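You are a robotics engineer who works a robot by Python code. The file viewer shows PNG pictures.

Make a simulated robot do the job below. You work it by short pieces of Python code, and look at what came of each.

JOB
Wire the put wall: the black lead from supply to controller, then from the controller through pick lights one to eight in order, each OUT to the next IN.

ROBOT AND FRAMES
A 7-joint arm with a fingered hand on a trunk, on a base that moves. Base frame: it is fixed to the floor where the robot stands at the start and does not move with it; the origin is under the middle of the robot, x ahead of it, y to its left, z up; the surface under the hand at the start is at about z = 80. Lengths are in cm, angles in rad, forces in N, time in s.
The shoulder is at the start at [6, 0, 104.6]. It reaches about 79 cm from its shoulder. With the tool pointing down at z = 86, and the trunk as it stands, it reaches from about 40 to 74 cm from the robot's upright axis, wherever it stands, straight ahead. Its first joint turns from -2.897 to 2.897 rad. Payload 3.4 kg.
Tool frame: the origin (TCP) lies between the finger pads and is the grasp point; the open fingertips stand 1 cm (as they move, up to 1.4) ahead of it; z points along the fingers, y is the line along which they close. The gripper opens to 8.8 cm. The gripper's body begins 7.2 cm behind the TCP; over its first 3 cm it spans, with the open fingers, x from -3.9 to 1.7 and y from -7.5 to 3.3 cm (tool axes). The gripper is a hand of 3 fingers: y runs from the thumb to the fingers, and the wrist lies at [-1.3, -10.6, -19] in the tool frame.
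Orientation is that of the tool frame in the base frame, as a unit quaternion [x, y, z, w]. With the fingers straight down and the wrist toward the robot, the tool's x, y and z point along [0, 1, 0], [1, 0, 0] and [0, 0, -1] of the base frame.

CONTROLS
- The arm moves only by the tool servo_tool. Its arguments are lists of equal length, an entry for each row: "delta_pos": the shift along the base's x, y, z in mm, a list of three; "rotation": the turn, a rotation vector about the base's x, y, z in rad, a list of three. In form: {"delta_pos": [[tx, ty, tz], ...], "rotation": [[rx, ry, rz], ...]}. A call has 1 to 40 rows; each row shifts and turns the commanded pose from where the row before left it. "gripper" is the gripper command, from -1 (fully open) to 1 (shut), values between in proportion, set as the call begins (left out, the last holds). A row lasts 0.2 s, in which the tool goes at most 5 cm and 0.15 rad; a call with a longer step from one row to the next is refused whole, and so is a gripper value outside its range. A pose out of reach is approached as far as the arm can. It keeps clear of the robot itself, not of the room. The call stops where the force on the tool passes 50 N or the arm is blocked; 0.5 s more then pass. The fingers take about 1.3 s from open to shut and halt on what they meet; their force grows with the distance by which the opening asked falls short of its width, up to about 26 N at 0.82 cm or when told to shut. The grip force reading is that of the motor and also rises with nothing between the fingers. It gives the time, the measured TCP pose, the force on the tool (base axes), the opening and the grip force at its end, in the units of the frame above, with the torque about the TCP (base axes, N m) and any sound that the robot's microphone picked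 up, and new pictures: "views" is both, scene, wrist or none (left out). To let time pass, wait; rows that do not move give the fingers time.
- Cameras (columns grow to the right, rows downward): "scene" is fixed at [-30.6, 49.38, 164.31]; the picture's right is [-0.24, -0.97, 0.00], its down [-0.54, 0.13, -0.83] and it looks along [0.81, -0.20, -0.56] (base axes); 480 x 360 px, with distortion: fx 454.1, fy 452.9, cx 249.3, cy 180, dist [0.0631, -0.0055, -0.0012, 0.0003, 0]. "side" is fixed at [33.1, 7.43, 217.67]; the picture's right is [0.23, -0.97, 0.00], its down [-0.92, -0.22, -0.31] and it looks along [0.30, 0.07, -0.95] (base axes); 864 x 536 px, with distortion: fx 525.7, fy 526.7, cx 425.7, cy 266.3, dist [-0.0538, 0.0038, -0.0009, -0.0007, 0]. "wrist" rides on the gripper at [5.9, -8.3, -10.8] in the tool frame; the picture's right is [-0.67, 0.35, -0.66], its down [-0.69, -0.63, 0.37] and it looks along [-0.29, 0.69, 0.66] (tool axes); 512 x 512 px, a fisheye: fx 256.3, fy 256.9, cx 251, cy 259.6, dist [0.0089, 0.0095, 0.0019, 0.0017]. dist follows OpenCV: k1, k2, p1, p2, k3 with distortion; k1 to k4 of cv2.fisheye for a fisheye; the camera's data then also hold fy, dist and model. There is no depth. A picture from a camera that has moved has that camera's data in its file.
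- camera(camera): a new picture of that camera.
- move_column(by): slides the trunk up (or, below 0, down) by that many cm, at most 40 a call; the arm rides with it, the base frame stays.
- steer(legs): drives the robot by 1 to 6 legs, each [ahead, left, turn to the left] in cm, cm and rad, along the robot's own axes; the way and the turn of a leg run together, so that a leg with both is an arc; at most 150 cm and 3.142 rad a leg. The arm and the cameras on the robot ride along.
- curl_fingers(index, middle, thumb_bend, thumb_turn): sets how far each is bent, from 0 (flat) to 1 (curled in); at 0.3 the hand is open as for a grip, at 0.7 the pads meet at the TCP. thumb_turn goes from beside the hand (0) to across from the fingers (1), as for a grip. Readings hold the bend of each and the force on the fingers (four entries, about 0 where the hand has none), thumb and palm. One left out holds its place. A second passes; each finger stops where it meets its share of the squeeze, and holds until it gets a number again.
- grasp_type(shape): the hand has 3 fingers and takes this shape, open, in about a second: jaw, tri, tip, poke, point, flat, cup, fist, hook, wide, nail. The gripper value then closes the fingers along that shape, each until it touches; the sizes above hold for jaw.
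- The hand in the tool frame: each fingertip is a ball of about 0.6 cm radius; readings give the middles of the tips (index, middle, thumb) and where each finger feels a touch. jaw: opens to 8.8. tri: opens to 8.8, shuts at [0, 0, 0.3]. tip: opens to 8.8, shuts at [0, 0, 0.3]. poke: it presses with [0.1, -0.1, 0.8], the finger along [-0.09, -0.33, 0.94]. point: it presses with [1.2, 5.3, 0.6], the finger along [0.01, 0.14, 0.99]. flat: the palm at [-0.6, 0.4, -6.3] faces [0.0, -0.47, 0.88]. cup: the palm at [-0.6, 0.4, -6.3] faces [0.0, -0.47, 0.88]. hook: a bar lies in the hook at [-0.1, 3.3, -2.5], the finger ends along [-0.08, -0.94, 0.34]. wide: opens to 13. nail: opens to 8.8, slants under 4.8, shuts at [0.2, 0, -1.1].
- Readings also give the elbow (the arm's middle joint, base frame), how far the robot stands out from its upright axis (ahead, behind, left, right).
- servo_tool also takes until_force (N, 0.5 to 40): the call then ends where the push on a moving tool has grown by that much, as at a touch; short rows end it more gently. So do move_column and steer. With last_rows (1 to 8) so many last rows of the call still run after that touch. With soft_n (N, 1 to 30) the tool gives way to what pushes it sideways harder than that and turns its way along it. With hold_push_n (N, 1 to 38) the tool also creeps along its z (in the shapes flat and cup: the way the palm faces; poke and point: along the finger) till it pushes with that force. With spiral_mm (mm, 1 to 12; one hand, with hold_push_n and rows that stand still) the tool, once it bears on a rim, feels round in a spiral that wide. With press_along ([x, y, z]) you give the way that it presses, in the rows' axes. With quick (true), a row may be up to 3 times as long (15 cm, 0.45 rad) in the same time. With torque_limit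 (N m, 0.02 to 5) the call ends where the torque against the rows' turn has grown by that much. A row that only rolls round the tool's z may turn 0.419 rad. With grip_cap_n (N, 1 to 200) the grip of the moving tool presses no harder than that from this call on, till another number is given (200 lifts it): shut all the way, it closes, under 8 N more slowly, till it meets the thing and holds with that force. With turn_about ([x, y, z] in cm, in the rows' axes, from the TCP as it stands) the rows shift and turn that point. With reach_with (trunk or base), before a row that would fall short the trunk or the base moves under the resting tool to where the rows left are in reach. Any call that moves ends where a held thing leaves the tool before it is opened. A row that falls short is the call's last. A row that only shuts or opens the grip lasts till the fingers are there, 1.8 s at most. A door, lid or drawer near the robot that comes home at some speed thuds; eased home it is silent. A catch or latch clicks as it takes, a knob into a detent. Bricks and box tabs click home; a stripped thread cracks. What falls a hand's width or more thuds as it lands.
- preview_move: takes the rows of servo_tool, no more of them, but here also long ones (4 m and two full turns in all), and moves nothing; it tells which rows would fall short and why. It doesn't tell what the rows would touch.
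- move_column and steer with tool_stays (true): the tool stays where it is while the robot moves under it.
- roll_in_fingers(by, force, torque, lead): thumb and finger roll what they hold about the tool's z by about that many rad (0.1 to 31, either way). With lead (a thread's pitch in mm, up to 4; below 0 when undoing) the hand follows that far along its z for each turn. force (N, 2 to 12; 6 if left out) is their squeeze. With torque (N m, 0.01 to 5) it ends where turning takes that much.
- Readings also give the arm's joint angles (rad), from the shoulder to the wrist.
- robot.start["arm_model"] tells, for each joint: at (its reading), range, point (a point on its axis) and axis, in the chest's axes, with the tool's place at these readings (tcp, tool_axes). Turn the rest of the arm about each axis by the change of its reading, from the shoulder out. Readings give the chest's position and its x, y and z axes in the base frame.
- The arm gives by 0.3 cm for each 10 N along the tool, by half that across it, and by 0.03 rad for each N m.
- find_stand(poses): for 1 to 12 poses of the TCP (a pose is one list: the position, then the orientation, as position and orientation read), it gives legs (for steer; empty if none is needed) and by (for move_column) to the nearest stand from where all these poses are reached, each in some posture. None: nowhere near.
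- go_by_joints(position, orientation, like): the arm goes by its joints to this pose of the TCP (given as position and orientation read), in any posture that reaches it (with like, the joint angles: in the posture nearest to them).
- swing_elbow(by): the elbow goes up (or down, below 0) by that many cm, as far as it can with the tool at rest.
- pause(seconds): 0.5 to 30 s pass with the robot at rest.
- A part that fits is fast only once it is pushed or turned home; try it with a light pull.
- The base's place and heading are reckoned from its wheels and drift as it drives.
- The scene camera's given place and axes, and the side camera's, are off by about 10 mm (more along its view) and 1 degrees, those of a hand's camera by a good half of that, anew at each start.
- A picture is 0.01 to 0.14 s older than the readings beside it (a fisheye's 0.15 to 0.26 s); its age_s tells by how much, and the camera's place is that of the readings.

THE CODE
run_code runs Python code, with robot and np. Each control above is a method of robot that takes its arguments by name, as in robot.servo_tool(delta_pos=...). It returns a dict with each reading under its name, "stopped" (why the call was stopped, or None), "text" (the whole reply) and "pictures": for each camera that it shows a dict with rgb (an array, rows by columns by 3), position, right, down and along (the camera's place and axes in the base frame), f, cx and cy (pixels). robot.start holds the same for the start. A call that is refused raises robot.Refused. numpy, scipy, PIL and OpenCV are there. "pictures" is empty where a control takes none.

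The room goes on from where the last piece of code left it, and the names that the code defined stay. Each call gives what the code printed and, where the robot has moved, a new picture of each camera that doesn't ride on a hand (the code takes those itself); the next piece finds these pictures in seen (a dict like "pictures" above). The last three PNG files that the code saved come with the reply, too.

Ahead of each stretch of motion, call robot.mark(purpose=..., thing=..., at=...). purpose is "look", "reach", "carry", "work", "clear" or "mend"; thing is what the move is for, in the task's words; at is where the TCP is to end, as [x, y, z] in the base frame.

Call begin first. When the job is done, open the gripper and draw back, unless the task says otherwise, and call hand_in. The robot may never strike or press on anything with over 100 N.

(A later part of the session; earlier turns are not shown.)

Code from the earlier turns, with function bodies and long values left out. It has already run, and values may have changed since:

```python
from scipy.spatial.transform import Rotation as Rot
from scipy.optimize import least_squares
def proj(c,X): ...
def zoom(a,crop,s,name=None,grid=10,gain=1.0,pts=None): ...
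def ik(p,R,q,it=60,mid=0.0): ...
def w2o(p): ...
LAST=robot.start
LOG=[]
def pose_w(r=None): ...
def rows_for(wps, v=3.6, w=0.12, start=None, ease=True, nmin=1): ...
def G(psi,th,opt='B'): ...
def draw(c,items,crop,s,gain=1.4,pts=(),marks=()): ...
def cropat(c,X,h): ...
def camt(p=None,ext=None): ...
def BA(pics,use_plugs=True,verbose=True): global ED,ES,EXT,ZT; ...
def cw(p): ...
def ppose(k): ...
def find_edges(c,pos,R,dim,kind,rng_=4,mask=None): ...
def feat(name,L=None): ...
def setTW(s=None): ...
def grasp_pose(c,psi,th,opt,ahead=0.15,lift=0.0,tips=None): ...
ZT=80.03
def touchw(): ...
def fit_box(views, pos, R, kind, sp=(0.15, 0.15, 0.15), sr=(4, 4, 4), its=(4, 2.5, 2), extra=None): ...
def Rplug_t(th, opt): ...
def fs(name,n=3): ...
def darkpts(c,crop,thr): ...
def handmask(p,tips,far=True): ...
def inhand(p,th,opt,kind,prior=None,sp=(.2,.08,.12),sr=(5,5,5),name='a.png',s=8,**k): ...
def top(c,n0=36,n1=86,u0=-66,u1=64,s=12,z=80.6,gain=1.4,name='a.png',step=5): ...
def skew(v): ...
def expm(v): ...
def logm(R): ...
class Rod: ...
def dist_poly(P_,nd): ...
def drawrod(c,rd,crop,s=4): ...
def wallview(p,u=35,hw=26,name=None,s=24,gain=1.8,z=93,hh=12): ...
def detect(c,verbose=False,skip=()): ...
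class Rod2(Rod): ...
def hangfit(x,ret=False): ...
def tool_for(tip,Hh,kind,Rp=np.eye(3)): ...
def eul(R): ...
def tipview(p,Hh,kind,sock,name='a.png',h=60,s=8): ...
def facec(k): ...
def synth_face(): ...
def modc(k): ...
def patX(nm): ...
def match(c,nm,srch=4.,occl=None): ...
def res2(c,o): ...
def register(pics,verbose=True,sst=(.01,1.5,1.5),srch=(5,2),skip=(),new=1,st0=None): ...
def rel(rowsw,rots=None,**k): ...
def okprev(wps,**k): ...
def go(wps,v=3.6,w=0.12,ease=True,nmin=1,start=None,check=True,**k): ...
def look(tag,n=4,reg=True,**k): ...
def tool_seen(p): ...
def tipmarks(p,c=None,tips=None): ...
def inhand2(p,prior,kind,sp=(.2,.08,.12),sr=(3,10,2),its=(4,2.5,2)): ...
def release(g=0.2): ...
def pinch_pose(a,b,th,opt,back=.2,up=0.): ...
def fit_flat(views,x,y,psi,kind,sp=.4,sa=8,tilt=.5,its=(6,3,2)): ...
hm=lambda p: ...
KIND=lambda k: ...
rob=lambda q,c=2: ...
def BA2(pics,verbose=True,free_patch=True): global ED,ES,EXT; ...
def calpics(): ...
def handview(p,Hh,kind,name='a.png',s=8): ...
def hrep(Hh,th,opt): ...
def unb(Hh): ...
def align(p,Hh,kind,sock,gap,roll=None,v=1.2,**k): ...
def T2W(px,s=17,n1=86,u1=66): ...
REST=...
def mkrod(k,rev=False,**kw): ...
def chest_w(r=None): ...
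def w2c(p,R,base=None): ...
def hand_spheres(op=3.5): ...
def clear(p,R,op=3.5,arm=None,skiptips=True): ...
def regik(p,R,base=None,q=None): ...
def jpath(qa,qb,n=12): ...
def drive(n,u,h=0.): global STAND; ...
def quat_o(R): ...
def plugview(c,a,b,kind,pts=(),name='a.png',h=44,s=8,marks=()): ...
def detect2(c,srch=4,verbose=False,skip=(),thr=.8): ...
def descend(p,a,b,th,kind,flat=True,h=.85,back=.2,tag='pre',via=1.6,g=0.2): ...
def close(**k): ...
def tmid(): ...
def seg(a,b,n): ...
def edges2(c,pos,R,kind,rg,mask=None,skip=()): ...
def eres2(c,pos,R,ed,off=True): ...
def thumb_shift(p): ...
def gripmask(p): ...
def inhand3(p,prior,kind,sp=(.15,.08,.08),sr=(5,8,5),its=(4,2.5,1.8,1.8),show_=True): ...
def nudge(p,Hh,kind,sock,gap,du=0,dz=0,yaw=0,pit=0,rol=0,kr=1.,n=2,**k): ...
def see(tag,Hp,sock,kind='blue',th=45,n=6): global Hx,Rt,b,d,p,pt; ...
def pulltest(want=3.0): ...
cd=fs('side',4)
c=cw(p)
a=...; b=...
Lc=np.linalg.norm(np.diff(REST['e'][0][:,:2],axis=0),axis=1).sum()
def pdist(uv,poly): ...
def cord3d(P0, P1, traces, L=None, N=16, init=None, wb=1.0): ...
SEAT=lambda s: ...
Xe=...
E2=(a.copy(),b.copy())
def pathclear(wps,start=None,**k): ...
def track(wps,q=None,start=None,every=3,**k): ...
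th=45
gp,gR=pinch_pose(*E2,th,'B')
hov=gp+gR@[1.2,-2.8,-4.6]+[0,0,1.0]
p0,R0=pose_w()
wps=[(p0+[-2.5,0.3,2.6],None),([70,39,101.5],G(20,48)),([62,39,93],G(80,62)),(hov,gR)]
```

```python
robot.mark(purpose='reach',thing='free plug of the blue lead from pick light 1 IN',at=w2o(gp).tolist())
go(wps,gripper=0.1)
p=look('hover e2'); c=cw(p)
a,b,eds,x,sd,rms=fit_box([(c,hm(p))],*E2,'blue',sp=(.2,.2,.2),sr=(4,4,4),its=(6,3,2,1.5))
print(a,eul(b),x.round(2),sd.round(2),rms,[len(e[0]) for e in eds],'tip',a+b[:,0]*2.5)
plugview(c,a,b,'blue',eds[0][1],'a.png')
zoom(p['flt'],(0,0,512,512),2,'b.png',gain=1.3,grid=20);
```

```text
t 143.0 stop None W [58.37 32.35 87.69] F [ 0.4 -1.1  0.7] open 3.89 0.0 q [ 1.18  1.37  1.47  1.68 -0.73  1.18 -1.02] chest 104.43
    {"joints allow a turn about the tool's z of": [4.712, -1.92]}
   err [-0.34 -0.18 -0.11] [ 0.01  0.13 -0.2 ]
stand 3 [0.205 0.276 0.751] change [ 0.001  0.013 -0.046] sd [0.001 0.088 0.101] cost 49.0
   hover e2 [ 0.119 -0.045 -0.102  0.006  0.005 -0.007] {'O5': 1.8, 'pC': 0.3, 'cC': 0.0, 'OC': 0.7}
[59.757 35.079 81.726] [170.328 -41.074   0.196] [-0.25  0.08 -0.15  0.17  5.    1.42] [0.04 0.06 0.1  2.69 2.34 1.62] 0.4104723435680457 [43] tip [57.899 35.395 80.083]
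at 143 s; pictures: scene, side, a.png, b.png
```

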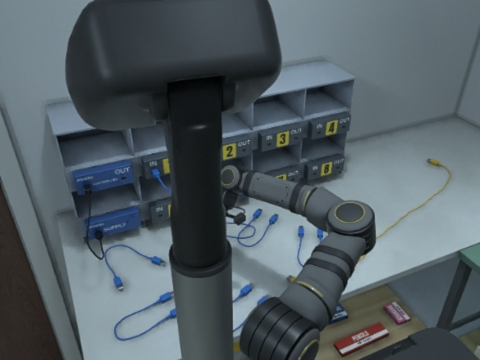

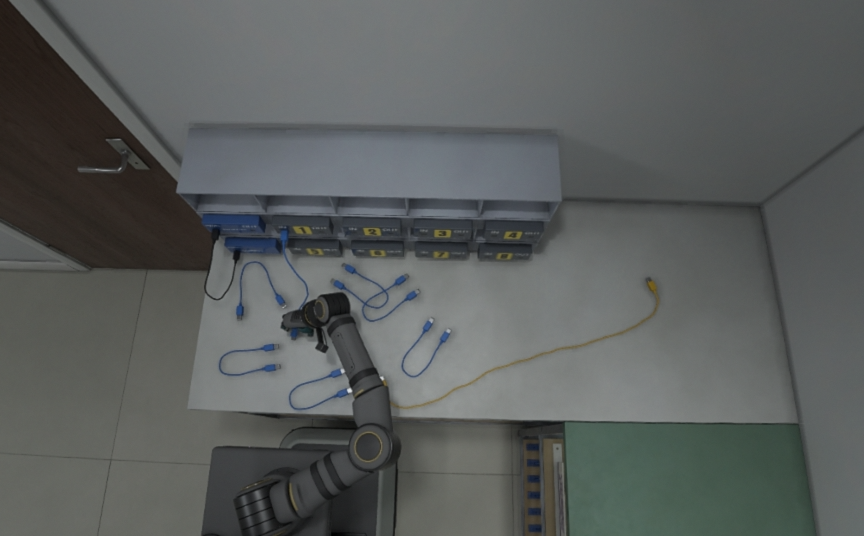

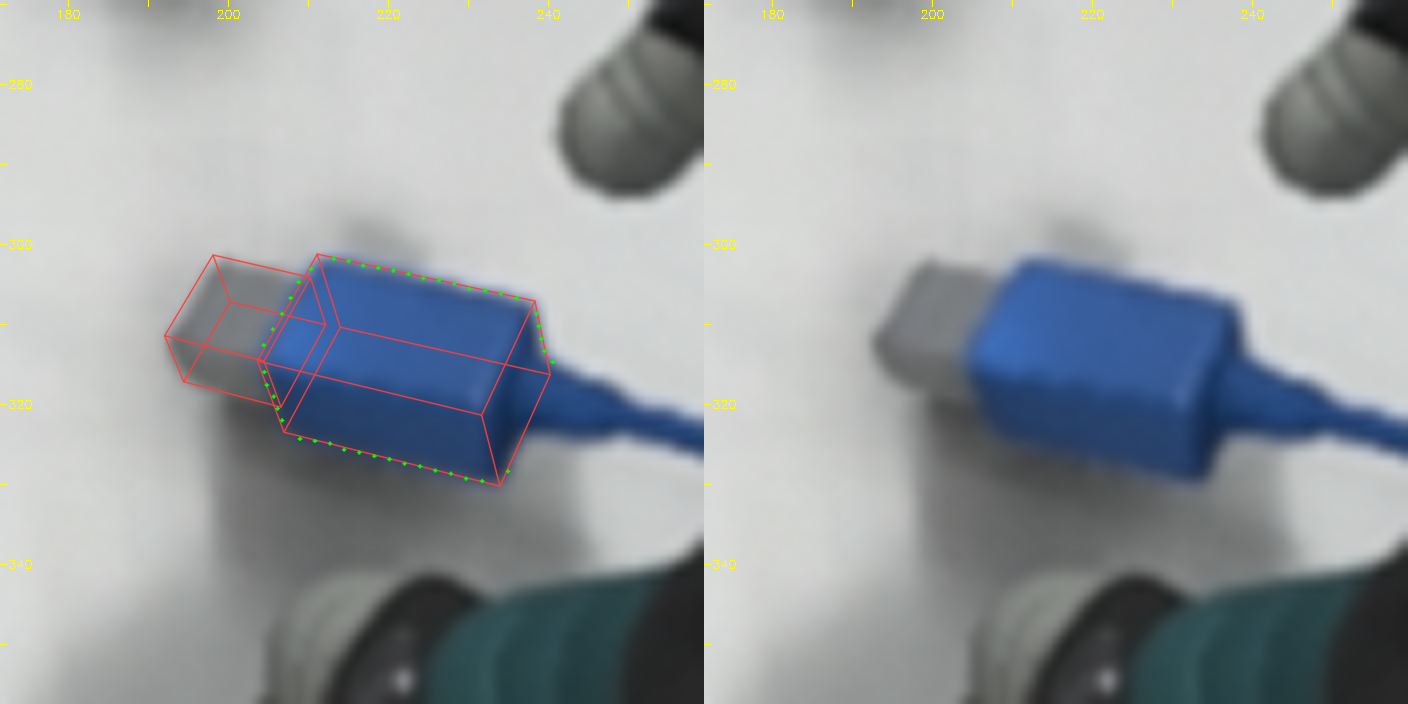

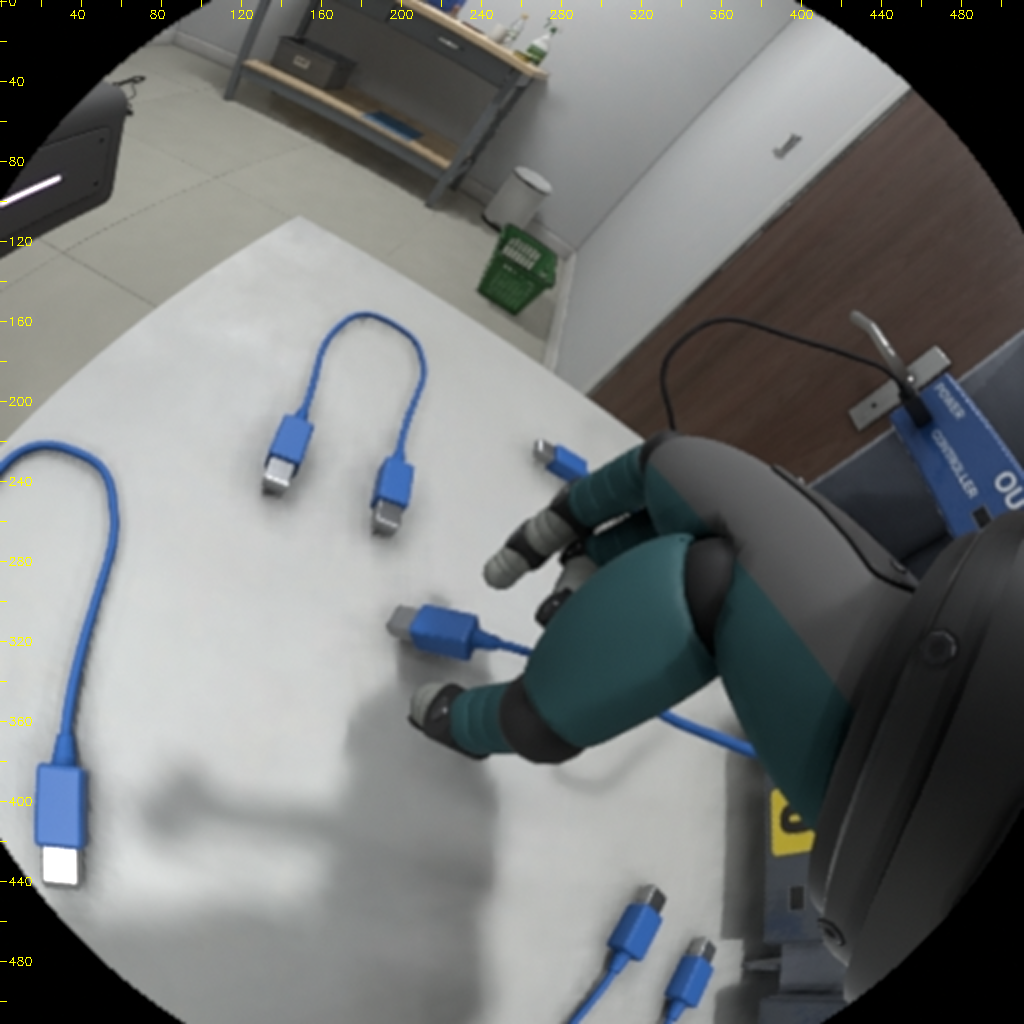

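```python
rest=lambda a,b:[((a+b[:,0]*2.45)[2]-.38*abs(b[2,2])-.55*abs(b[2,1])-ZT)/.12]
a,b,eds,x,sd,rms=fit_box([(c,hm(p))],a,b,'blue',sp=(.2,.2,.2),sr=(4,4,4),its=(3,2,1.5),extra=rest); print(a,eul(b),rms)
p,H0=descend(p,a,b,45,'blue',flat=False,back=.25,tag='pre e2')
H0b=inhand3(p,H0,'blue',sp=(.15,.15,.15)); hrep(H0b,45,'B'); handview(p,H0b,'blue','a.png');
```

```text
[59.725 35.027 81.817] [170.206 -41.411  -0.   ] 0.33326780098210185
clear {'hard': (2.2, 11, 't'), 'e': (0.9, 6)}
t 144.6 stop None W [60.19 35.14 82.37] F [ 0.8 -0.4 -0.1] open 3.59 0.0 q [ 1.09  1.43  1.37  1.71 -0.86  1.01 -1.04] chest 104.46
    {"joints allow a turn about the tool's z of": [1.047, -2.269]}
   err [0.25 0.05 0.09] [-0.46 -0.41  0.79]
stand 3 [0.206 0.301 0.73 ] change [ 0.     0.026 -0.021] sd [0.002 0.098 0.112] cost 45.9
   pre e2 [-0.016  0.064 -0.066  0.001  0.003  0.002] {'O5': 0.1}
moved by [ 0.04 -0.19  0.07  0.68  0.8   0.  ] rms 0.5 n 43 touch None
  plug in hand: centre [ 0.62  0.12 -0.16] ypr [-0.8 -0.5  1.1]
in hand: change [ 0.01 -0.02 -0.02] [ 4.5 -0.3 -0.3] sd [0.02 0.03 0.05] [0.8 0.7 0.6] {'ft': 7, 'nt': 9, 'nb': 4, 'Ft': 9, 'Fn': 4, 'Rf': 4, 'Rt': 6, 'Nf': 6, 'Nn': 6, 'NF': 6} rms 0.17 thumb (array([-5., 10.]), 0.7837518453598022)
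  plug in hand: centre [ 0.63  0.1  -0.18] ypr [-1.2 -0.2  5.6]
at 145 s; pictures: scene, side, b.png, a.png
```

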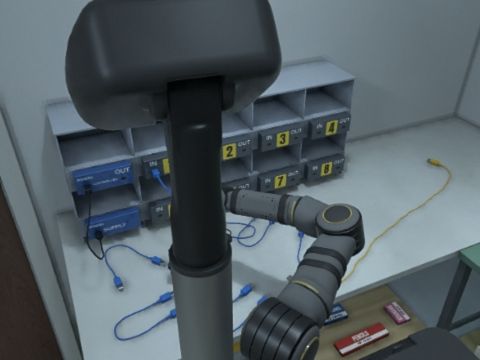

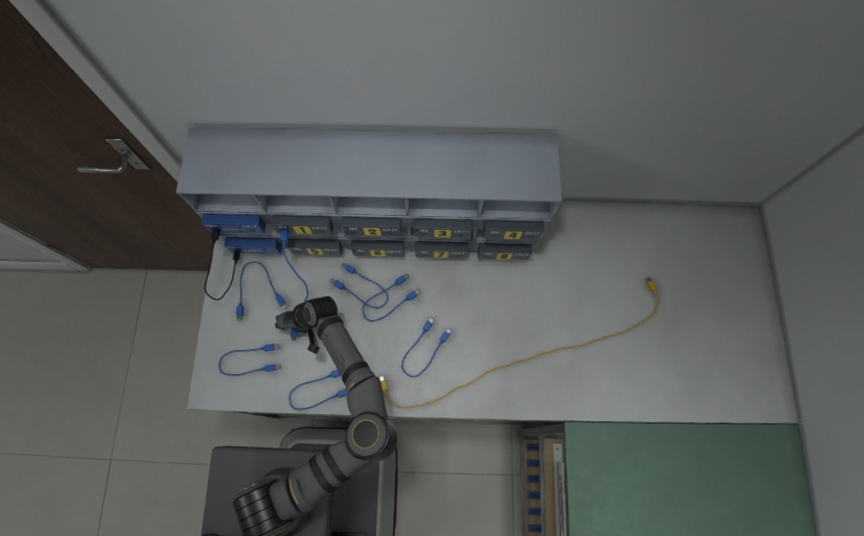

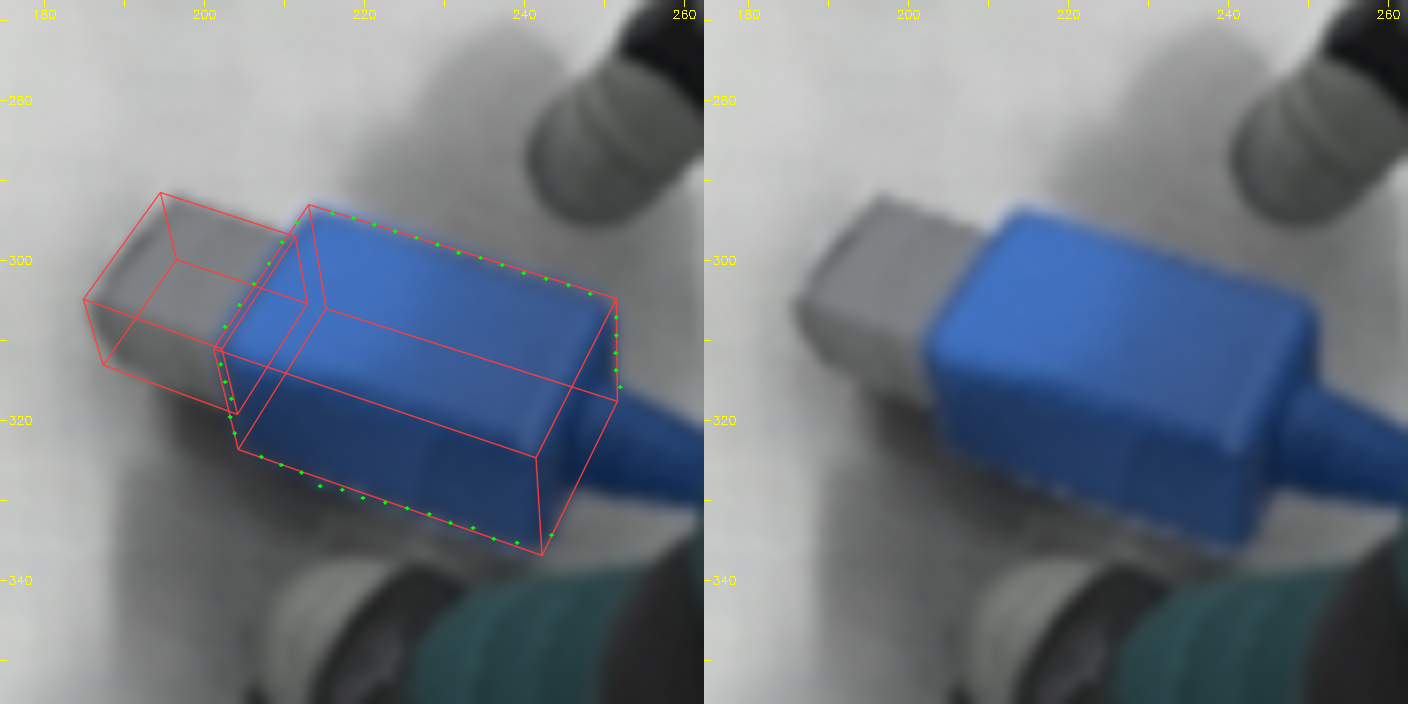

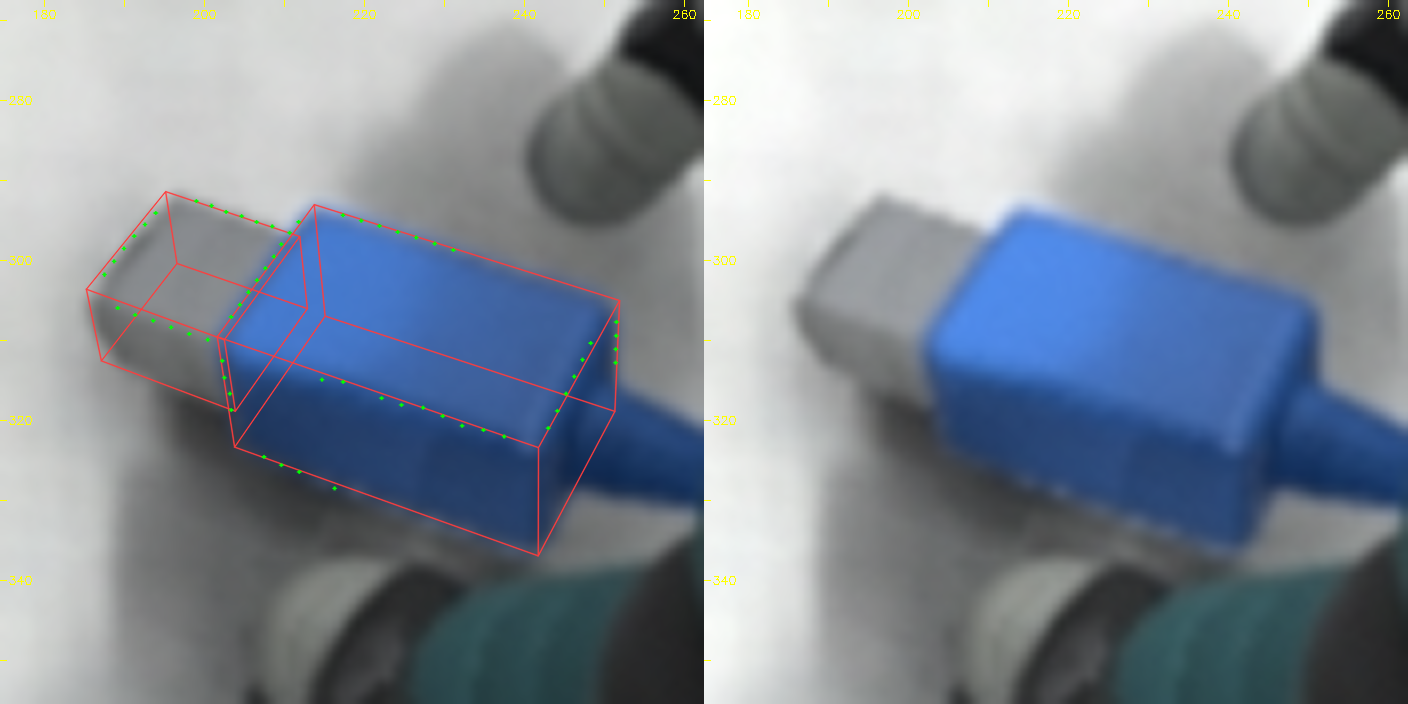

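```python
close(grip_cap_n=13)
p=look('grasp e2',n=6,reg=False)
HG=(H0[0]*[1,0,1]+[0,-.12,0],H0[1])
H1=inhand3(p,HG,'blue'); hrep(H1,45,'B'); handview(p,H1,'blue','a.png');
```

```text
t 146.5 stop None W [60.17 35.14 82.36] F [-0.1 -0.5 -0.6] open 0.83 12.9 q [ 1.09  1.43  1.37  1.71 -0.86  1.01 -1.04] chest 104.46
    {'mean force': [-0.12, -0.01, 0.05], 'touch': [[1.01, 0.39, 0.28], None, [-0.09, -0.75, 0.17]], "joints allow a turn about the tool's z of": [1.047, -2.269]}
tips [[1.25, 0.62, 0.31], [-0.74, -0.29, -4.53], [-0.46, -0.96, 0.23]] forces [10.7, 0.0, 0.0, 0.0, 10.9, 0.0]
in hand: change [-0.15 -0.08  0.03] [ 3.4 -5.3 -2.3] sd [0.04 0.05 0.07] [4.5 3.6 2. ] {'ft': 1, 'nt': 0, 'nb': 0, 'Ft': 2, 'Fn': 5, 'Rf': 0, 'Rt': 0, 'Nf': 0, 'Nn': 2, 'NF': 0} rms 0.42 thumb (array([6.5, 1.5]), 0.9684736132621765)
  plug in hand: centre [ 0.47  0.04 -0.13] ypr [-3.3  4.7  4.6]
at 147 s; pictures: scene, side, a.png
```

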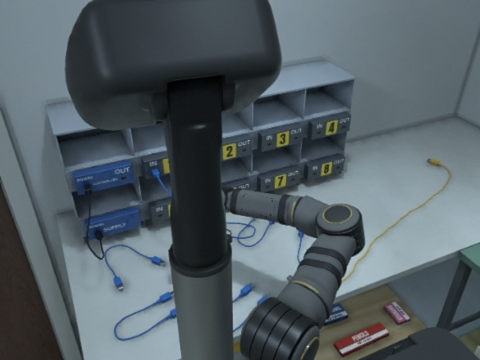

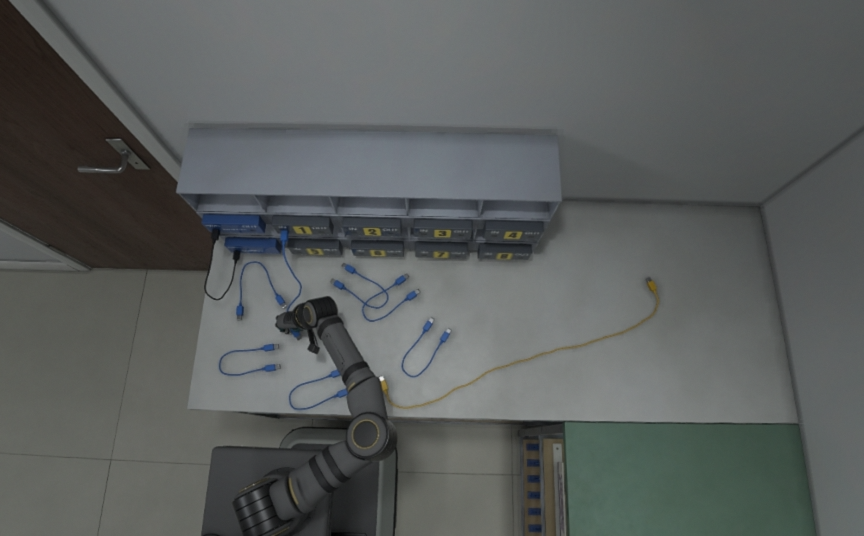

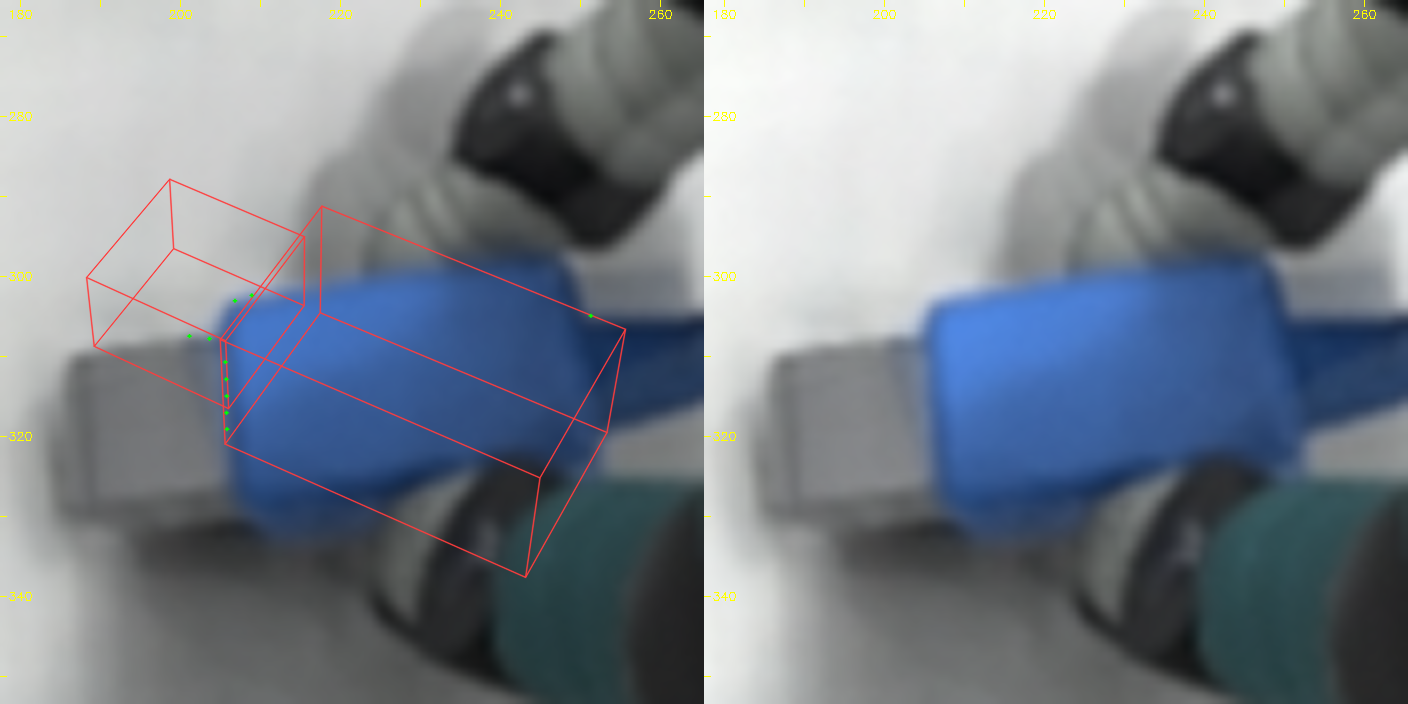

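```python
for l in LOG: print(l['t'],l['opening'],l['finger_force'],l['fingertips'],l.get('finger bends') or l.get('bend'), l['finger forces'])
print(LAST['text'])
```

```text
1, 0.0, 0.1, 0.0]
10.9 1.07 18.4 [[0.51, 1.01, 0.35], [-0.9, 1.12, 0.27], [0.01, -1.19, 0.17]] [0.66, 0.66, 0.64, 1.0] [14.5, 8.5, 0.1, 0.0, 23.1, 0.1]
13.0 0.97 18.5 [[0.51, 1.01, 0.35], [-0.94, 1.0, 0.36], [0.06, -1.24, 0.2]] [0.66, 0.66, 0.64, 1.0] [10.6, 7.1, 0.0, 0.0, 17.8, 0.1]
21.4 0.93 18.2 [[0.31, 1.11, 0.25], [-0.92, 1.01, 0.34], [0.06, -1.24, 0.2]] [0.66, 0.68, 0.65, 1.0] [11.0, 6.2, 0.0, 0.0, 17.1, 0.0]
24.3 0.93 18.7 [[0.31, 1.11, 0.25], [-0.92, 1.01, 0.34], [-0.15, -1.3, 0.21]] [0.66, 0.67, 0.65, 1.0] [10.7, 6.4, 0.0, 0.1, 17.1, 0.1]
28.0 0.93 17.8 [[0.31, 1.11, 0.25], [-1.04, 0.88, 0.33], [-0.15, -1.3, 0.21]] [0.66, 0.67, 0.65, 1.0] [11.1, 6.1, 0.0, 0.1, 17.2, 0.1]
34.1 0.94 18.2 [[0.53, 1.13, 0.31], [-0.99, 0.97, 0.33], [-0.15, -1.3, 0.21]] [0.66, 0.66, 0.65, 1.0] [10.4, 5.8, 0.0, 0.1, 16.1, 0.0]
37.0 0.94 18.5 [[0.53, 1.13, 0.31], [-0.99, 0.97, 0.33], [0.03, -1.21, 0.2]] [0.66, 0.67, 0.65, 1.0] [10.7, 5.4, 0.1, 0.1, 16.1, 0.1]
39.8 0.9 26.4 [[0.33, 0.97, 0.16], [-0.99, 0.92, 0.36], [-0.1, -1.07, 0.17]] [0.68, 0.67, 0.65, 1.0] [15.0, 8.2, 0.1, 0.1, 23.6, 0.0]
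42.3 0.71 26.5 [[1.01, 0.81, 0.15], [-1.16, 1.08, 0.39], [-0.2, -0.99, 0.23]] [0.69, 0.65, 0.66, 1.0] [17.2, 10.1, 0.1, 0.0, 26.0, 0.1]
43.5 0.89 10.4 [[0.45, 0.34, 0.1], [-0.97, 0.99, 0.41], [0.48, -0.79, 0.15]] [0.72, 0.66, 0.66, 0.99] [1.8, 4.5, 0.1, 0.0, 7.0, 0.1]
46.0 3.51 0.0 [[0.46, 2.27, 0.26], [-0.85, 2.4, 0.37], [-0.03, -2.38, 0.19]] [0.54, 0.53, 0.55, 1.0] [0.0, 0.0, 0.0, 0.0, 0.0, 0.0]
48.9 3.53 0.1 [[0.57, 2.39, 0.3], [-0.85, 2.4, 0.37], [-0.03, -2.38, 0.19]] [0.54, 0.53, 0.55, 1.0] [0.0, 0.1, 0.0, 0.0, 0.1, 0.0]
49.8 7.73 0.1 [[0.0, 4.97, 0.17], [-0.62, -0.39, -3.62], [-0.05, -5.02, 0.11]] [0.3, 0.9, 0.36, 0.98] [0.0, 0.0, 0.0, 0.0, 0.0, 0.0]
54.2 4.0 0.0 [[0.07, 2.52, 0.29], [-0.67, -0.39, -3.89], [0.0, -2.61, 0.17]] [0.52, 0.93, 0.5, 1.0] [0.0, 0.0, 0.1, 0.0, 0.0, 0.1]
56.3 0.74 25.7 [[0.1, 0.91, 0.42], [-0.71, -0.33, -4.46], [-0.08, -1.3, 0.26]] [0.66, 0.97, 0.63, 1.0] [25.3, 0.0, 0.0, 0.0, 24.3, 0.1]
57.3 0.72 26.2 [[0.1, 0.91, 0.42], [-0.73, -0.12, -4.84], [-0.08, -1.3, 0.26]] [0.66, 1.0, 0.63, 1.0] [25.8, 0.0, 0.1, 0.0, 25.1, 0.0]
60.1 0.69 26.5 [[0.1, 0.91, 0.42], [-0.73, -0.12, -4.84], [-0.05, -1.15, 0.21]] [0.66, 1.0, 0.63, 1.0] [26.1, 0.1, 0.1, 0.0, 25.1, 0.0]
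61.0 0.69 25.7 [[0.1, 0.91, 0.42], [-0.73, -0.12, -4.84], [0.01, -1.27, 0.22]] [0.66, 1.0, 0.63, 1.0] [25.8, 0.0, 0.1, 0.0, 24.8, 0.0]
61.9 0.71 26.2 [[0.1, 0.91, 0.42], [-0.73, -0.12, -4.84], [0.23, -1.29, 0.12]] [0.66, 1.0, 0.63, 1.0] [25.0, 0.1, 0.0, 0.1, 25.2, 0.0]
63.3 3.49 0.1 [[-0.03, 2.34, 0.34], [-0.74, -0.41, -3.99], [-0.07, -2.42, 0.28]] [0.54, 0.94, 0.54, 1.0] [0.0, 0.1, 0.0, 0.0, 0.0, 0.0]
68.1 3.51 0.0 [[-0.03, 2.34, 0.34], [-0.76, -0.29, -4.06], [-0.07, -2.42, 0.28]] [0.54, 0.93, 0.53, 1.0] [0.1, 0.1, 0.0, 0.0, 0.0, 0.0]
69.4 3.51 0.2 [[-0.03, 2.34, 0.34], [-0.76, -0.29, -4.06], [-0.07, -2.42, 0.28]] [0.54, 0.93, 0.53, 1.0] [1.5, 0.0, 0.1, 0.0, 0.8, 0.1]
70.3 1.92 0.0 [[0.01, 1.52, 0.4], [-0.76, -0.29, -4.06], [-0.04, -1.71, 0.22]] [0.6, 0.93, 0.59, 1.0] [3.2, 0.0, 0.0, 0.0, 0.0, 0.0]
72.2 1.29 12.3 [[0.08, 0.95, 0.29], [-0.69, -0.16, -4.93], [0.14, -1.43, 0.24]] [0.67, 1.0, 0.62, 1.0] [9.8, 0.0, 0.0, 0.0, 11.2, 0.1]
76.8 1.1 11.3 [[0.08, 0.95, 0.29], [-0.72, -0.22, -5.05], [0.3, -1.27, 0.21]] [0.67, 1.0, 0.62, 0.99] [11.8, 0.0, 0.1, 0.1, 11.8, 0.1]
78.6 1.25 11.4 [[0.08, 0.95, 0.29], [-0.69, -0.16, -5.07], [0.22, -1.46, 0.21]] [0.67, 1.0, 0.63, 1.0] [9.6, 0.0, 0.0, 0.1, 9.7, 0.1]
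81.6 1.04 26.3 [[0.08, 0.95, 0.29], [-0.69, -0.16, -5.07], [-0.1, -1.16, 0.08]] [0.67, 1.0, 0.63, 1.0] [24.3, 0.1, 0.0, 0.1, 23.8, 0.1]
82.9 1.3 11.7 [[0.08, 0.95, 0.29], [-0.69, -0.16, -5.07], [0.18, -1.33, 0.22]] [0.68, 1.0, 0.62, 1.0] [9.5, 0.1, 0.0, 0.1, 9.4, 0.1]
84.5 1.36 5.7 [[0.02, 0.98, 0.28], [-0.8, -0.2, -4.96], [0.17, -1.45, 0.21]] [0.66, 1.0, 0.62, 1.0] [4.1, 0.0, 0.0, 0.0, 4.1, 0.0]
86.9 1.36 7.8 [[0.02, 0.98, 0.28], [-0.8, -0.2, -4.96], [0.03, -1.36, 0.23]] [0.67, 1.0, 0.62, 1.0] [5.8, 0.1, 0.0, 0.0, 5.8, 0.1]
90.3 1.26 11.5 [[0.02, 0.98, 0.28], [-0.8, -0.2, -4.96], [0.0, -1.3, 0.2]] [0.66, 1.0, 0.63, 1.0] [10.7, 0.0, 0.0, 0.1, 9.9, 0.0]
92.8 1.01 25.7 [[0.18, 0.91, 0.33], [-0.8, -0.2, -4.96], [0.0, -1.3, 0.2]] [0.67, 1.0, 0.63, 1.0] [23.4, 0.0, 0.0, 0.1, 23.2, 0.1]
94.4 0.94 26.0 [[0.18, 0.91, 0.33], [-0.77, -0.1, -5.04], [0.41, -1.27, 0.32]] [0.67, 1.0, 0.63, 0.99] [22.5, 0.0, 0.0, 0.0, 22.0, 0.0]
96.7 3.51 0.1 [[-0.11, 2.37, 0.3], [-0.79, -0.22, -4.09], [0.1, -2.37, 0.23]] [0.53, 0.94, 0.54, 1.0] [0.0, 0.0, 0.0, 0.0, 0.1, 0.0]
98.9 4.19 0.0 [[0.03, 2.78, 0.39], [-0.75, -0.35, -4.01], [0.01, -2.85, 0.25]] [0.5, 0.93, 0.52, 1.0] [0.0, 0.0, 0.1, 0.0, 0.0, 0.0]
100.6 4.19 0.1 [[0.03, 2.78, 0.39], [-0.75, -0.35, -4.01], [0.01, -2.85, 0.25]] [0.5, 0.93, 0.52, 1.0] [0.0, 0.0, 0.1, 0.0, 0.0, 0.0]
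103.7 4.24 0.0 [[0.03, 2.78, 0.39], [-0.75, -0.35, -4.01], [0.01, -2.85, 0.25]] [0.5, 0.93, 0.52, 1.0] [0.0, 0.0, 0.1, 0.1, 0.0, 0.1]
105.5 3.59 0.0 [[0.02, 2.29, 0.41], [-0.73, -0.21, -3.94], [-0.09, -2.44, 0.21]] [0.54, 0.93, 0.53, 1.0] [0.1, 0.1, 0.0, 0.0, 0.1, 0.0]
107.8 1.16 26.1 [[0.06, 0.85, 0.3], [-0.76, -0.3, -4.63], [0.0, -1.25, 0.18]] [0.68, 0.98, 0.62, 1.0] [23.4, 0.1, 0.0, 0.0, 23.4, 0.0]
114.3 0.98 26.1 [[0.09, 0.93, 0.32], [-0.72, -0.25, -5.02], [0.31, -1.22, 0.23]] [0.66, 1.0, 0.63, 1.0] [23.0, 0.1, 0.0, 0.1, 23.1, 0.0]
117.3 1.3 11.8 [[0.19, 1.03, 0.32], [-0.72, -0.25, -5.02], [0.23, -1.36, 0.17]] [0.67, 1.0, 0.63, 1.0] [10.7, 0.0, 0.0, 0.1, 10.6, 0.0]
120.1 1.26 11.1 [[-0.02, 0.99, 0.31], [-0.72, -0.25, -5.02], [0.11, -1.25, 0.23]] [0.67, 1.0, 0.63, 1.0] [9.6, 0.0, 0.0, 0.1, 9.6, 0.0]
122.7 1.26 11.6 [[-0.02, 0.99, 0.31], [-0.72, -0.25, -5.02], [-0.11, -1.32, 0.17]] [0.66, 1.0, 0.63, 1.0] [10.4, 0.1, 0.0, 0.1, 10.2, 0.1]
123.8 1.34 11.2 [[-0.02, 0.99, 0.31], [-0.72, -0.25, -5.02], [0.0, -1.31, 0.21]] [0.66, 1.0, 0.63, 1.0] [10.3, 0.0, 0.0, 0.0, 10.4, 0.1]
125.8 1.33 11.3 [[-0.02, 0.99, 0.31], [-0.72, -0.25, -5.02], [0.06, -1.33, 0.22]] [0.66, 1.0, 0.63, 1.0] [9.2, 0.0, 0.0, 0.0, 9.2, 0.1]
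128.4 1.35 11.8 [[-0.02, 0.99, 0.31], [-0.72, -0.25, -5.02], [0.0, -1.3, 0.18]] [0.66, 1.0, 0.63, 1.0] [10.1, 0.0, 0.0, 0.0, 10.2, 0.0]
130.6 1.1 26.4 [[-0.02, 0.99, 0.31], [-0.75, -0.17, -4.92], [-0.07, -1.14, 0.27]] [0.66, 1.0, 0.64, 1.0] [23.0, 0.0, 0.0, 0.0, 24.0, 0.0]
133.2 1.09 26.4 [[-0.02, 0.99, 0.31], [-0.75, -0.17, -4.92], [-0.47, -1.08, 0.12]] [0.66, 1.0, 0.63, 1.0] [25.3, 0.1, 0.0, 0.0, 28.8, 0.0]
134.3 1.09 25.4 [[0.09, 0.97, 0.23], [-0.75, -0.17, -4.92], [-0.19, -1.06, 0.06]] [0.66, 1.0, 0.63, 1.0] [23.6, 0.0, 0.0, 0.0, 25.7, 0.1]
136.6 3.51 0.0 [[-0.02, 2.32, 0.27], [-0.77, -0.24, -4.02], [-0.11, -2.37, 0.19]] [0.54, 0.94, 0.54, 1.0] [0.0, 0.0, 0.0, 0.1, 0.0, 0.0]
143.0 3.89 0.0 [[-0.02, 2.49, 0.32], [-0.65, -0.27, -3.96], [0.01, -2.7, 0.21]] [0.52, 0.93, 0.53, 1.0] [0.0, 0.0, 0.0, 0.0, 0.0, 0.1]
144.6 3.59 0.0 [[0.05, 2.39, 0.27], [-0.65, -0.27, -3.96], [-0.04, -2.43, 0.27]] [0.53, 0.93, 0.54, 1.0] [0.0, 0.0, 0.0, 0.1, 0.0, 0.0]
146.5 0.83 12.9 [[1.25, 0.62, 0.31], [-0.74, -0.29, -4.53], [-0.46, -0.96, 0.23]] [0.68, 0.97, 0.65, 1.0] [10.7, 0.0, 0.0, 0.0, 10.9, 0.0]
t: 146.5
position: [52.03, 47.41, 82.36]
orientation: [-0.024, 0.999, -0.004, -0.027]
contact_force: [0.0, -0.5, -0.6]
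mean force: [-0.12, -0.01, 0.05]
moment: [-0.01, 0.0, -0.03]
opening: 0.83
finger_force: 12.9
shape: tip
bend: [0.68, 0.97, 0.65, 1.0]
finger forces: [10.7, 0.0, 0.0, 0.0, 10.9, 0.0]
fingertips: [[1.25, 0.62, 0.31], [-0.74, -0.29, -4.53], [-0.46, -0.96, 0.23]]
touch: [[1.01, 0.39, 0.28], -, [-0.09, -0.75, 0.17]]
joint angles: [1.093, 1.428, 1.374, 1.707, -0.864, 1.009, -1.04]
elbow: [30.77, 17.81, 107.62]
joints allow a turn about the tool's z of: [1.047, -2.269]
trunk travel left (down, up): [-51.8, 7.2]
robot x, y, heading: [6.31, 34.15, 0.202]
stands out: [53.0, 26.8, 28.0, 28.5]
chest position: [6.17, 34.57, 104.46]
chest axes: [[0.9796, 0.2008, 0.0001], [-0.2008, 0.9796, -0.0001], [-0.0001, 0.0001, 1.0]]
at 147 s; pictures: none, as the robot has not moved
```

```python
robot.mark(purpose='mend',thing='twisted grip on the blue plug',at=w2o(pose_w()[0]).tolist())
close(grip_cap_n=3.5)
p=look('eased e2',n=6,reg=False)
H1=inhand3(p,HG,'blue',its=(7,4,2.5,1.8,1.8)); hrep(H1,45,'B'); handview(p,H1,'blue','a.png');
```

```text
t 148.1 stop None W [60.17 35.15 82.37] F [0.1 0.8 0.6] open 0.7 4.1 q [ 1.09  1.43  1.37  1.71 -0.86  1.01 -1.04] chest 104.46
    {'mean force': [-0.05, -0.2, 0.05], 'touch': [[-0.02, 0.55, 0.37], None, [-0.39, -0.98, 0.33]], "joints allow a turn about the tool's z of": [1.047, -2.269]}
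tips [[0.1, 0.87, 0.41], [-0.64, -0.16, -4.87], [-0.27, -1.39, 0.37]] forces [5.9, 0.0, 0.0, 0.0, 5.8, 0.0]
in hand: change [-0.16  0.09  0.06] [-0.8 -2.7  5.7] sd [0.02 0.03 0.04] [0.8 0.9 0.7] {'ft': 7, 'nt': 8, 'nb': 3, 'Ft': 9, 'Fn': 4, 'Rf': 4, 'Rt': 5, 'Nf': 6, 'Nn': 6, 'NF': 6} rms 0.26 thumb (array([0.75, 1.5 ]), 0.9752334952354431)
  plug in hand: centre [ 0.46  0.21 -0.1 ] ypr [4.9 2.3 0.3]
at 148 s; pictures: scene, side, a.png
```

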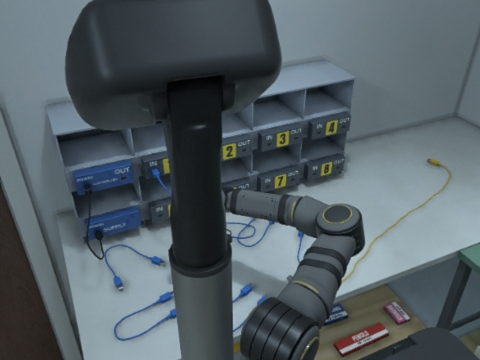

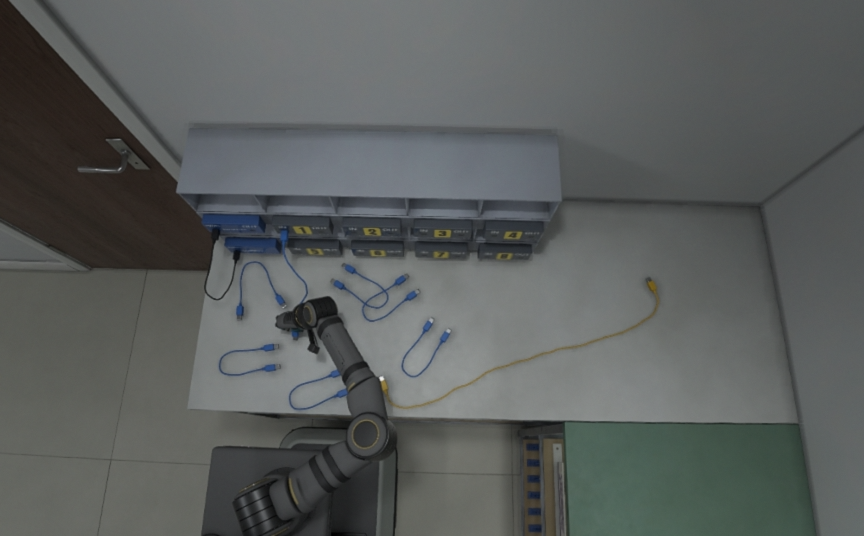

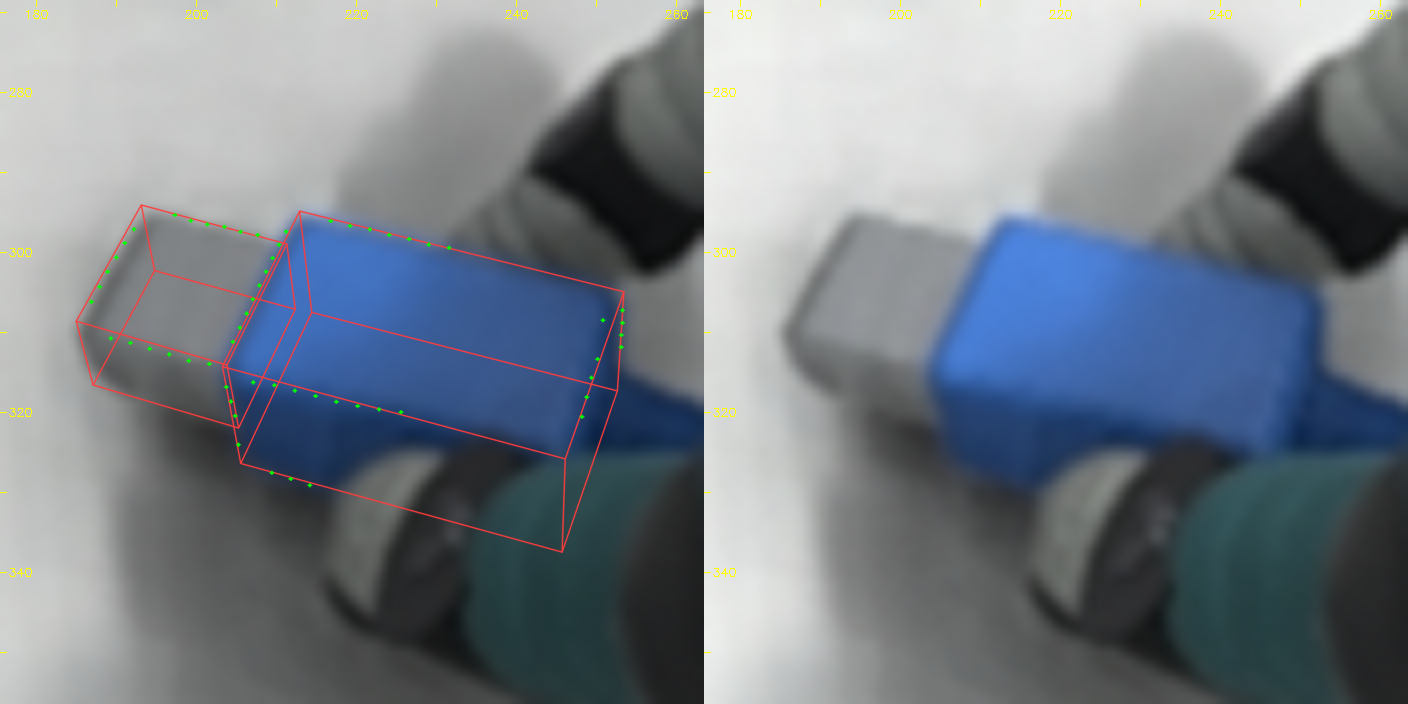

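```python
release(0.42)
p=look('open e2',n=6,reg=False)
H0=inhand3(p,H0b,'blue',sp=(.2,.15,.15),its=(6,4,2.5,1.8,1.8)); hrep(H0,45,'B'); handview(p,H0,'blue','a.png'); print(LAST['fingertips'])
```

```text
t 149.9 stop None W [60.17 35.14 82.37] F [-0.  -0.5  0.6] open 2.33 0.0 q [ 1.09  1.43  1.37  1.71 -0.86  1.01 -1.04] chest 104.46
    {'mean force': [-0.04, -0.04, -0.02], "joints allow a turn about the tool's z of": [1.047, -2.269]}
in hand: change [-0.36  0.17 -0.07] [-0.4  0.1  1.1] sd [0.03 0.04 0.05] [0.7 0.7 0.7] {'ft': 10, 'nt': 13, 'nb': 1, 'Ft': 9, 'Fn': 5, 'Rf': 3, 'Rt': 7, 'Nf': 6, 'Nn': 6, 'NF': 6} rms 0.24 thumb (array([-5.  ,  9.25]), 0.958004891872406)
  plug in hand: centre [ 0.27  0.28 -0.24] ypr [-0.1 -0.1  5.3]
[[-0.01, 1.89, 0.44], [-0.66, -0.27, -4.01], [0.04, -2.03, 0.25]]
at 150 s; pictures: scene, side, a.png
```

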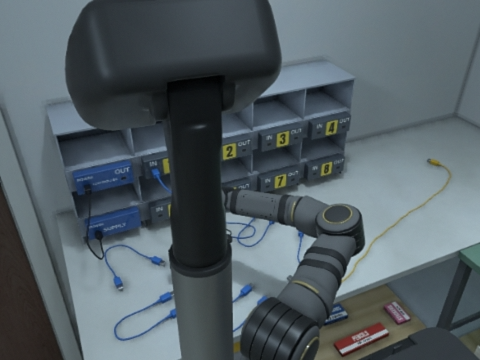

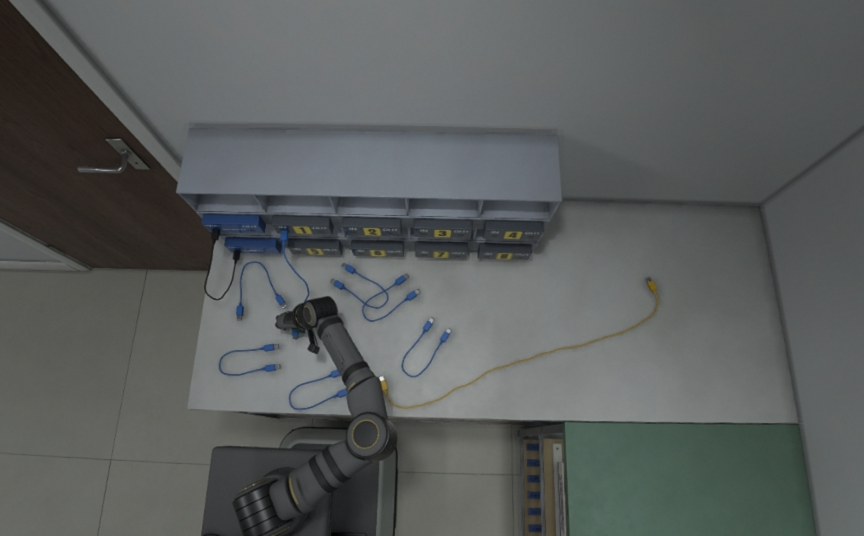

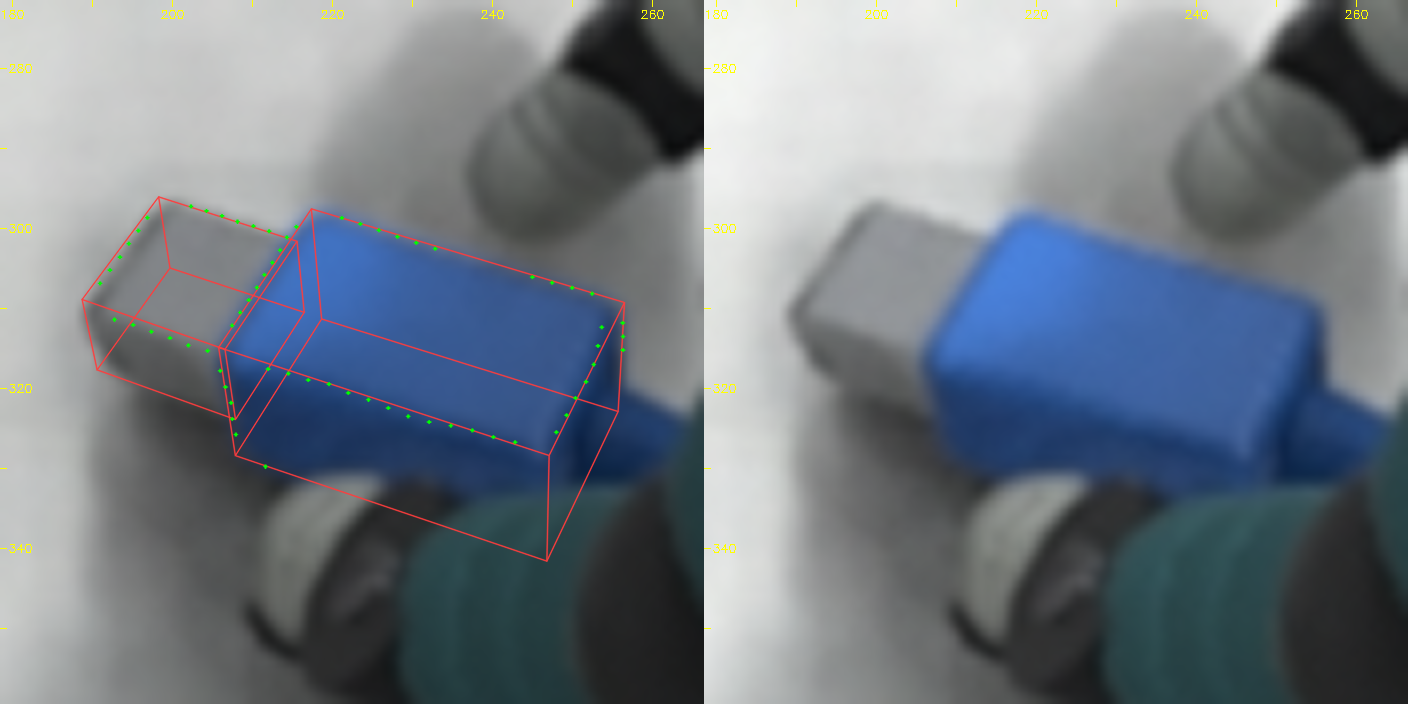

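```python
def settle(H0,th,want=(.45,.13,-.42),kr=.8,**k):
    # small relative move so that the plug lies at 'want' in the hand
    pt,Rt=pose_w(); Rn=Rplug_t(th,'B'); a=pt+Rt@H0[0]; b=Rt@H0[1]
    dr=kr*Rot.from_matrix(b@Rn.T@Rt.T).as_rotvec(); R2=Rot.from_rotvec(dr).as_matrix()@Rt
    dp=a-R2@Rn@np.array(want)-pt; print('settle',dp.round(2),np.degrees(dr).round(1))
    rel([dp/2]*2,[dr/2]*2,**k); return (Rn@np.array(want),R2.T@b)
HG=settle(H0,45,want=(.45,.15,-.43))
close(grip_cap_n=6)
p=look('grasp e2 b',n=6,reg=False)
H1=inhand3(p,HG,'blue',its=(6,4,2.5,1.8,1.8)); hrep(H1,45,'B'); handview(p,H1,'blue','a.png');
```

```text
settle [-0.01 -0.1   0.25] [-3.   0.4 -2.9]
t 150.8 stop None W [60.25 34.96 82.67] F [-0.2 -0.1  0.7] open 2.33 0.0 q [ 1.08  1.37  1.36  1.73 -0.88  0.98 -0.95] chest 104.46
    {"joints allow a turn about the tool's z of": [0.873, -2.269]}
t 152.0 stop None W [60.23 34.97 82.66] F [-0.2  0.  -0.2] open 1.1 5.5 q [ 1.08  1.37  1.36  1.73 -0.88  0.98 -0.95] chest 104.46
    {'mean force': [0.0, 0.14, 0.4], 'touch': [[-0.05, 0.68, 0.42], None, [-0.07, -0.92, 0.2]], "joints allow a turn about the tool's z of": [0.873, -2.269]}
tips [[-0.02, 1.13, 0.36], [-0.66, -0.36, -4.29], [0.03, -1.26, 0.24]] forces [6.6, 0.0, 0.0, 0.0, 6.5, 0.0]
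in hand: change [ 0.04 -0.05  0.06] [-1.   1.4 -0.6] sd [0.02 0.03 0.04] [0.9 0.8 0.7] {'ft': 9, 'nt': 7, 'nb': 1, 'Ft': 9, 'Fn': 5, 'Rf': 4, 'Rt': 4, 'Nf': 6, 'Nn': 6, 'NF': 6} rms 0.19 thumb (array([-1.75,  1.  ]), 0.9732915759086609)
  plug in hand: centre [ 0.49  0.1  -0.37] ypr [-0.6 -1.5 -0. ]
at 152 s; pictures: scene, side, a.png
```

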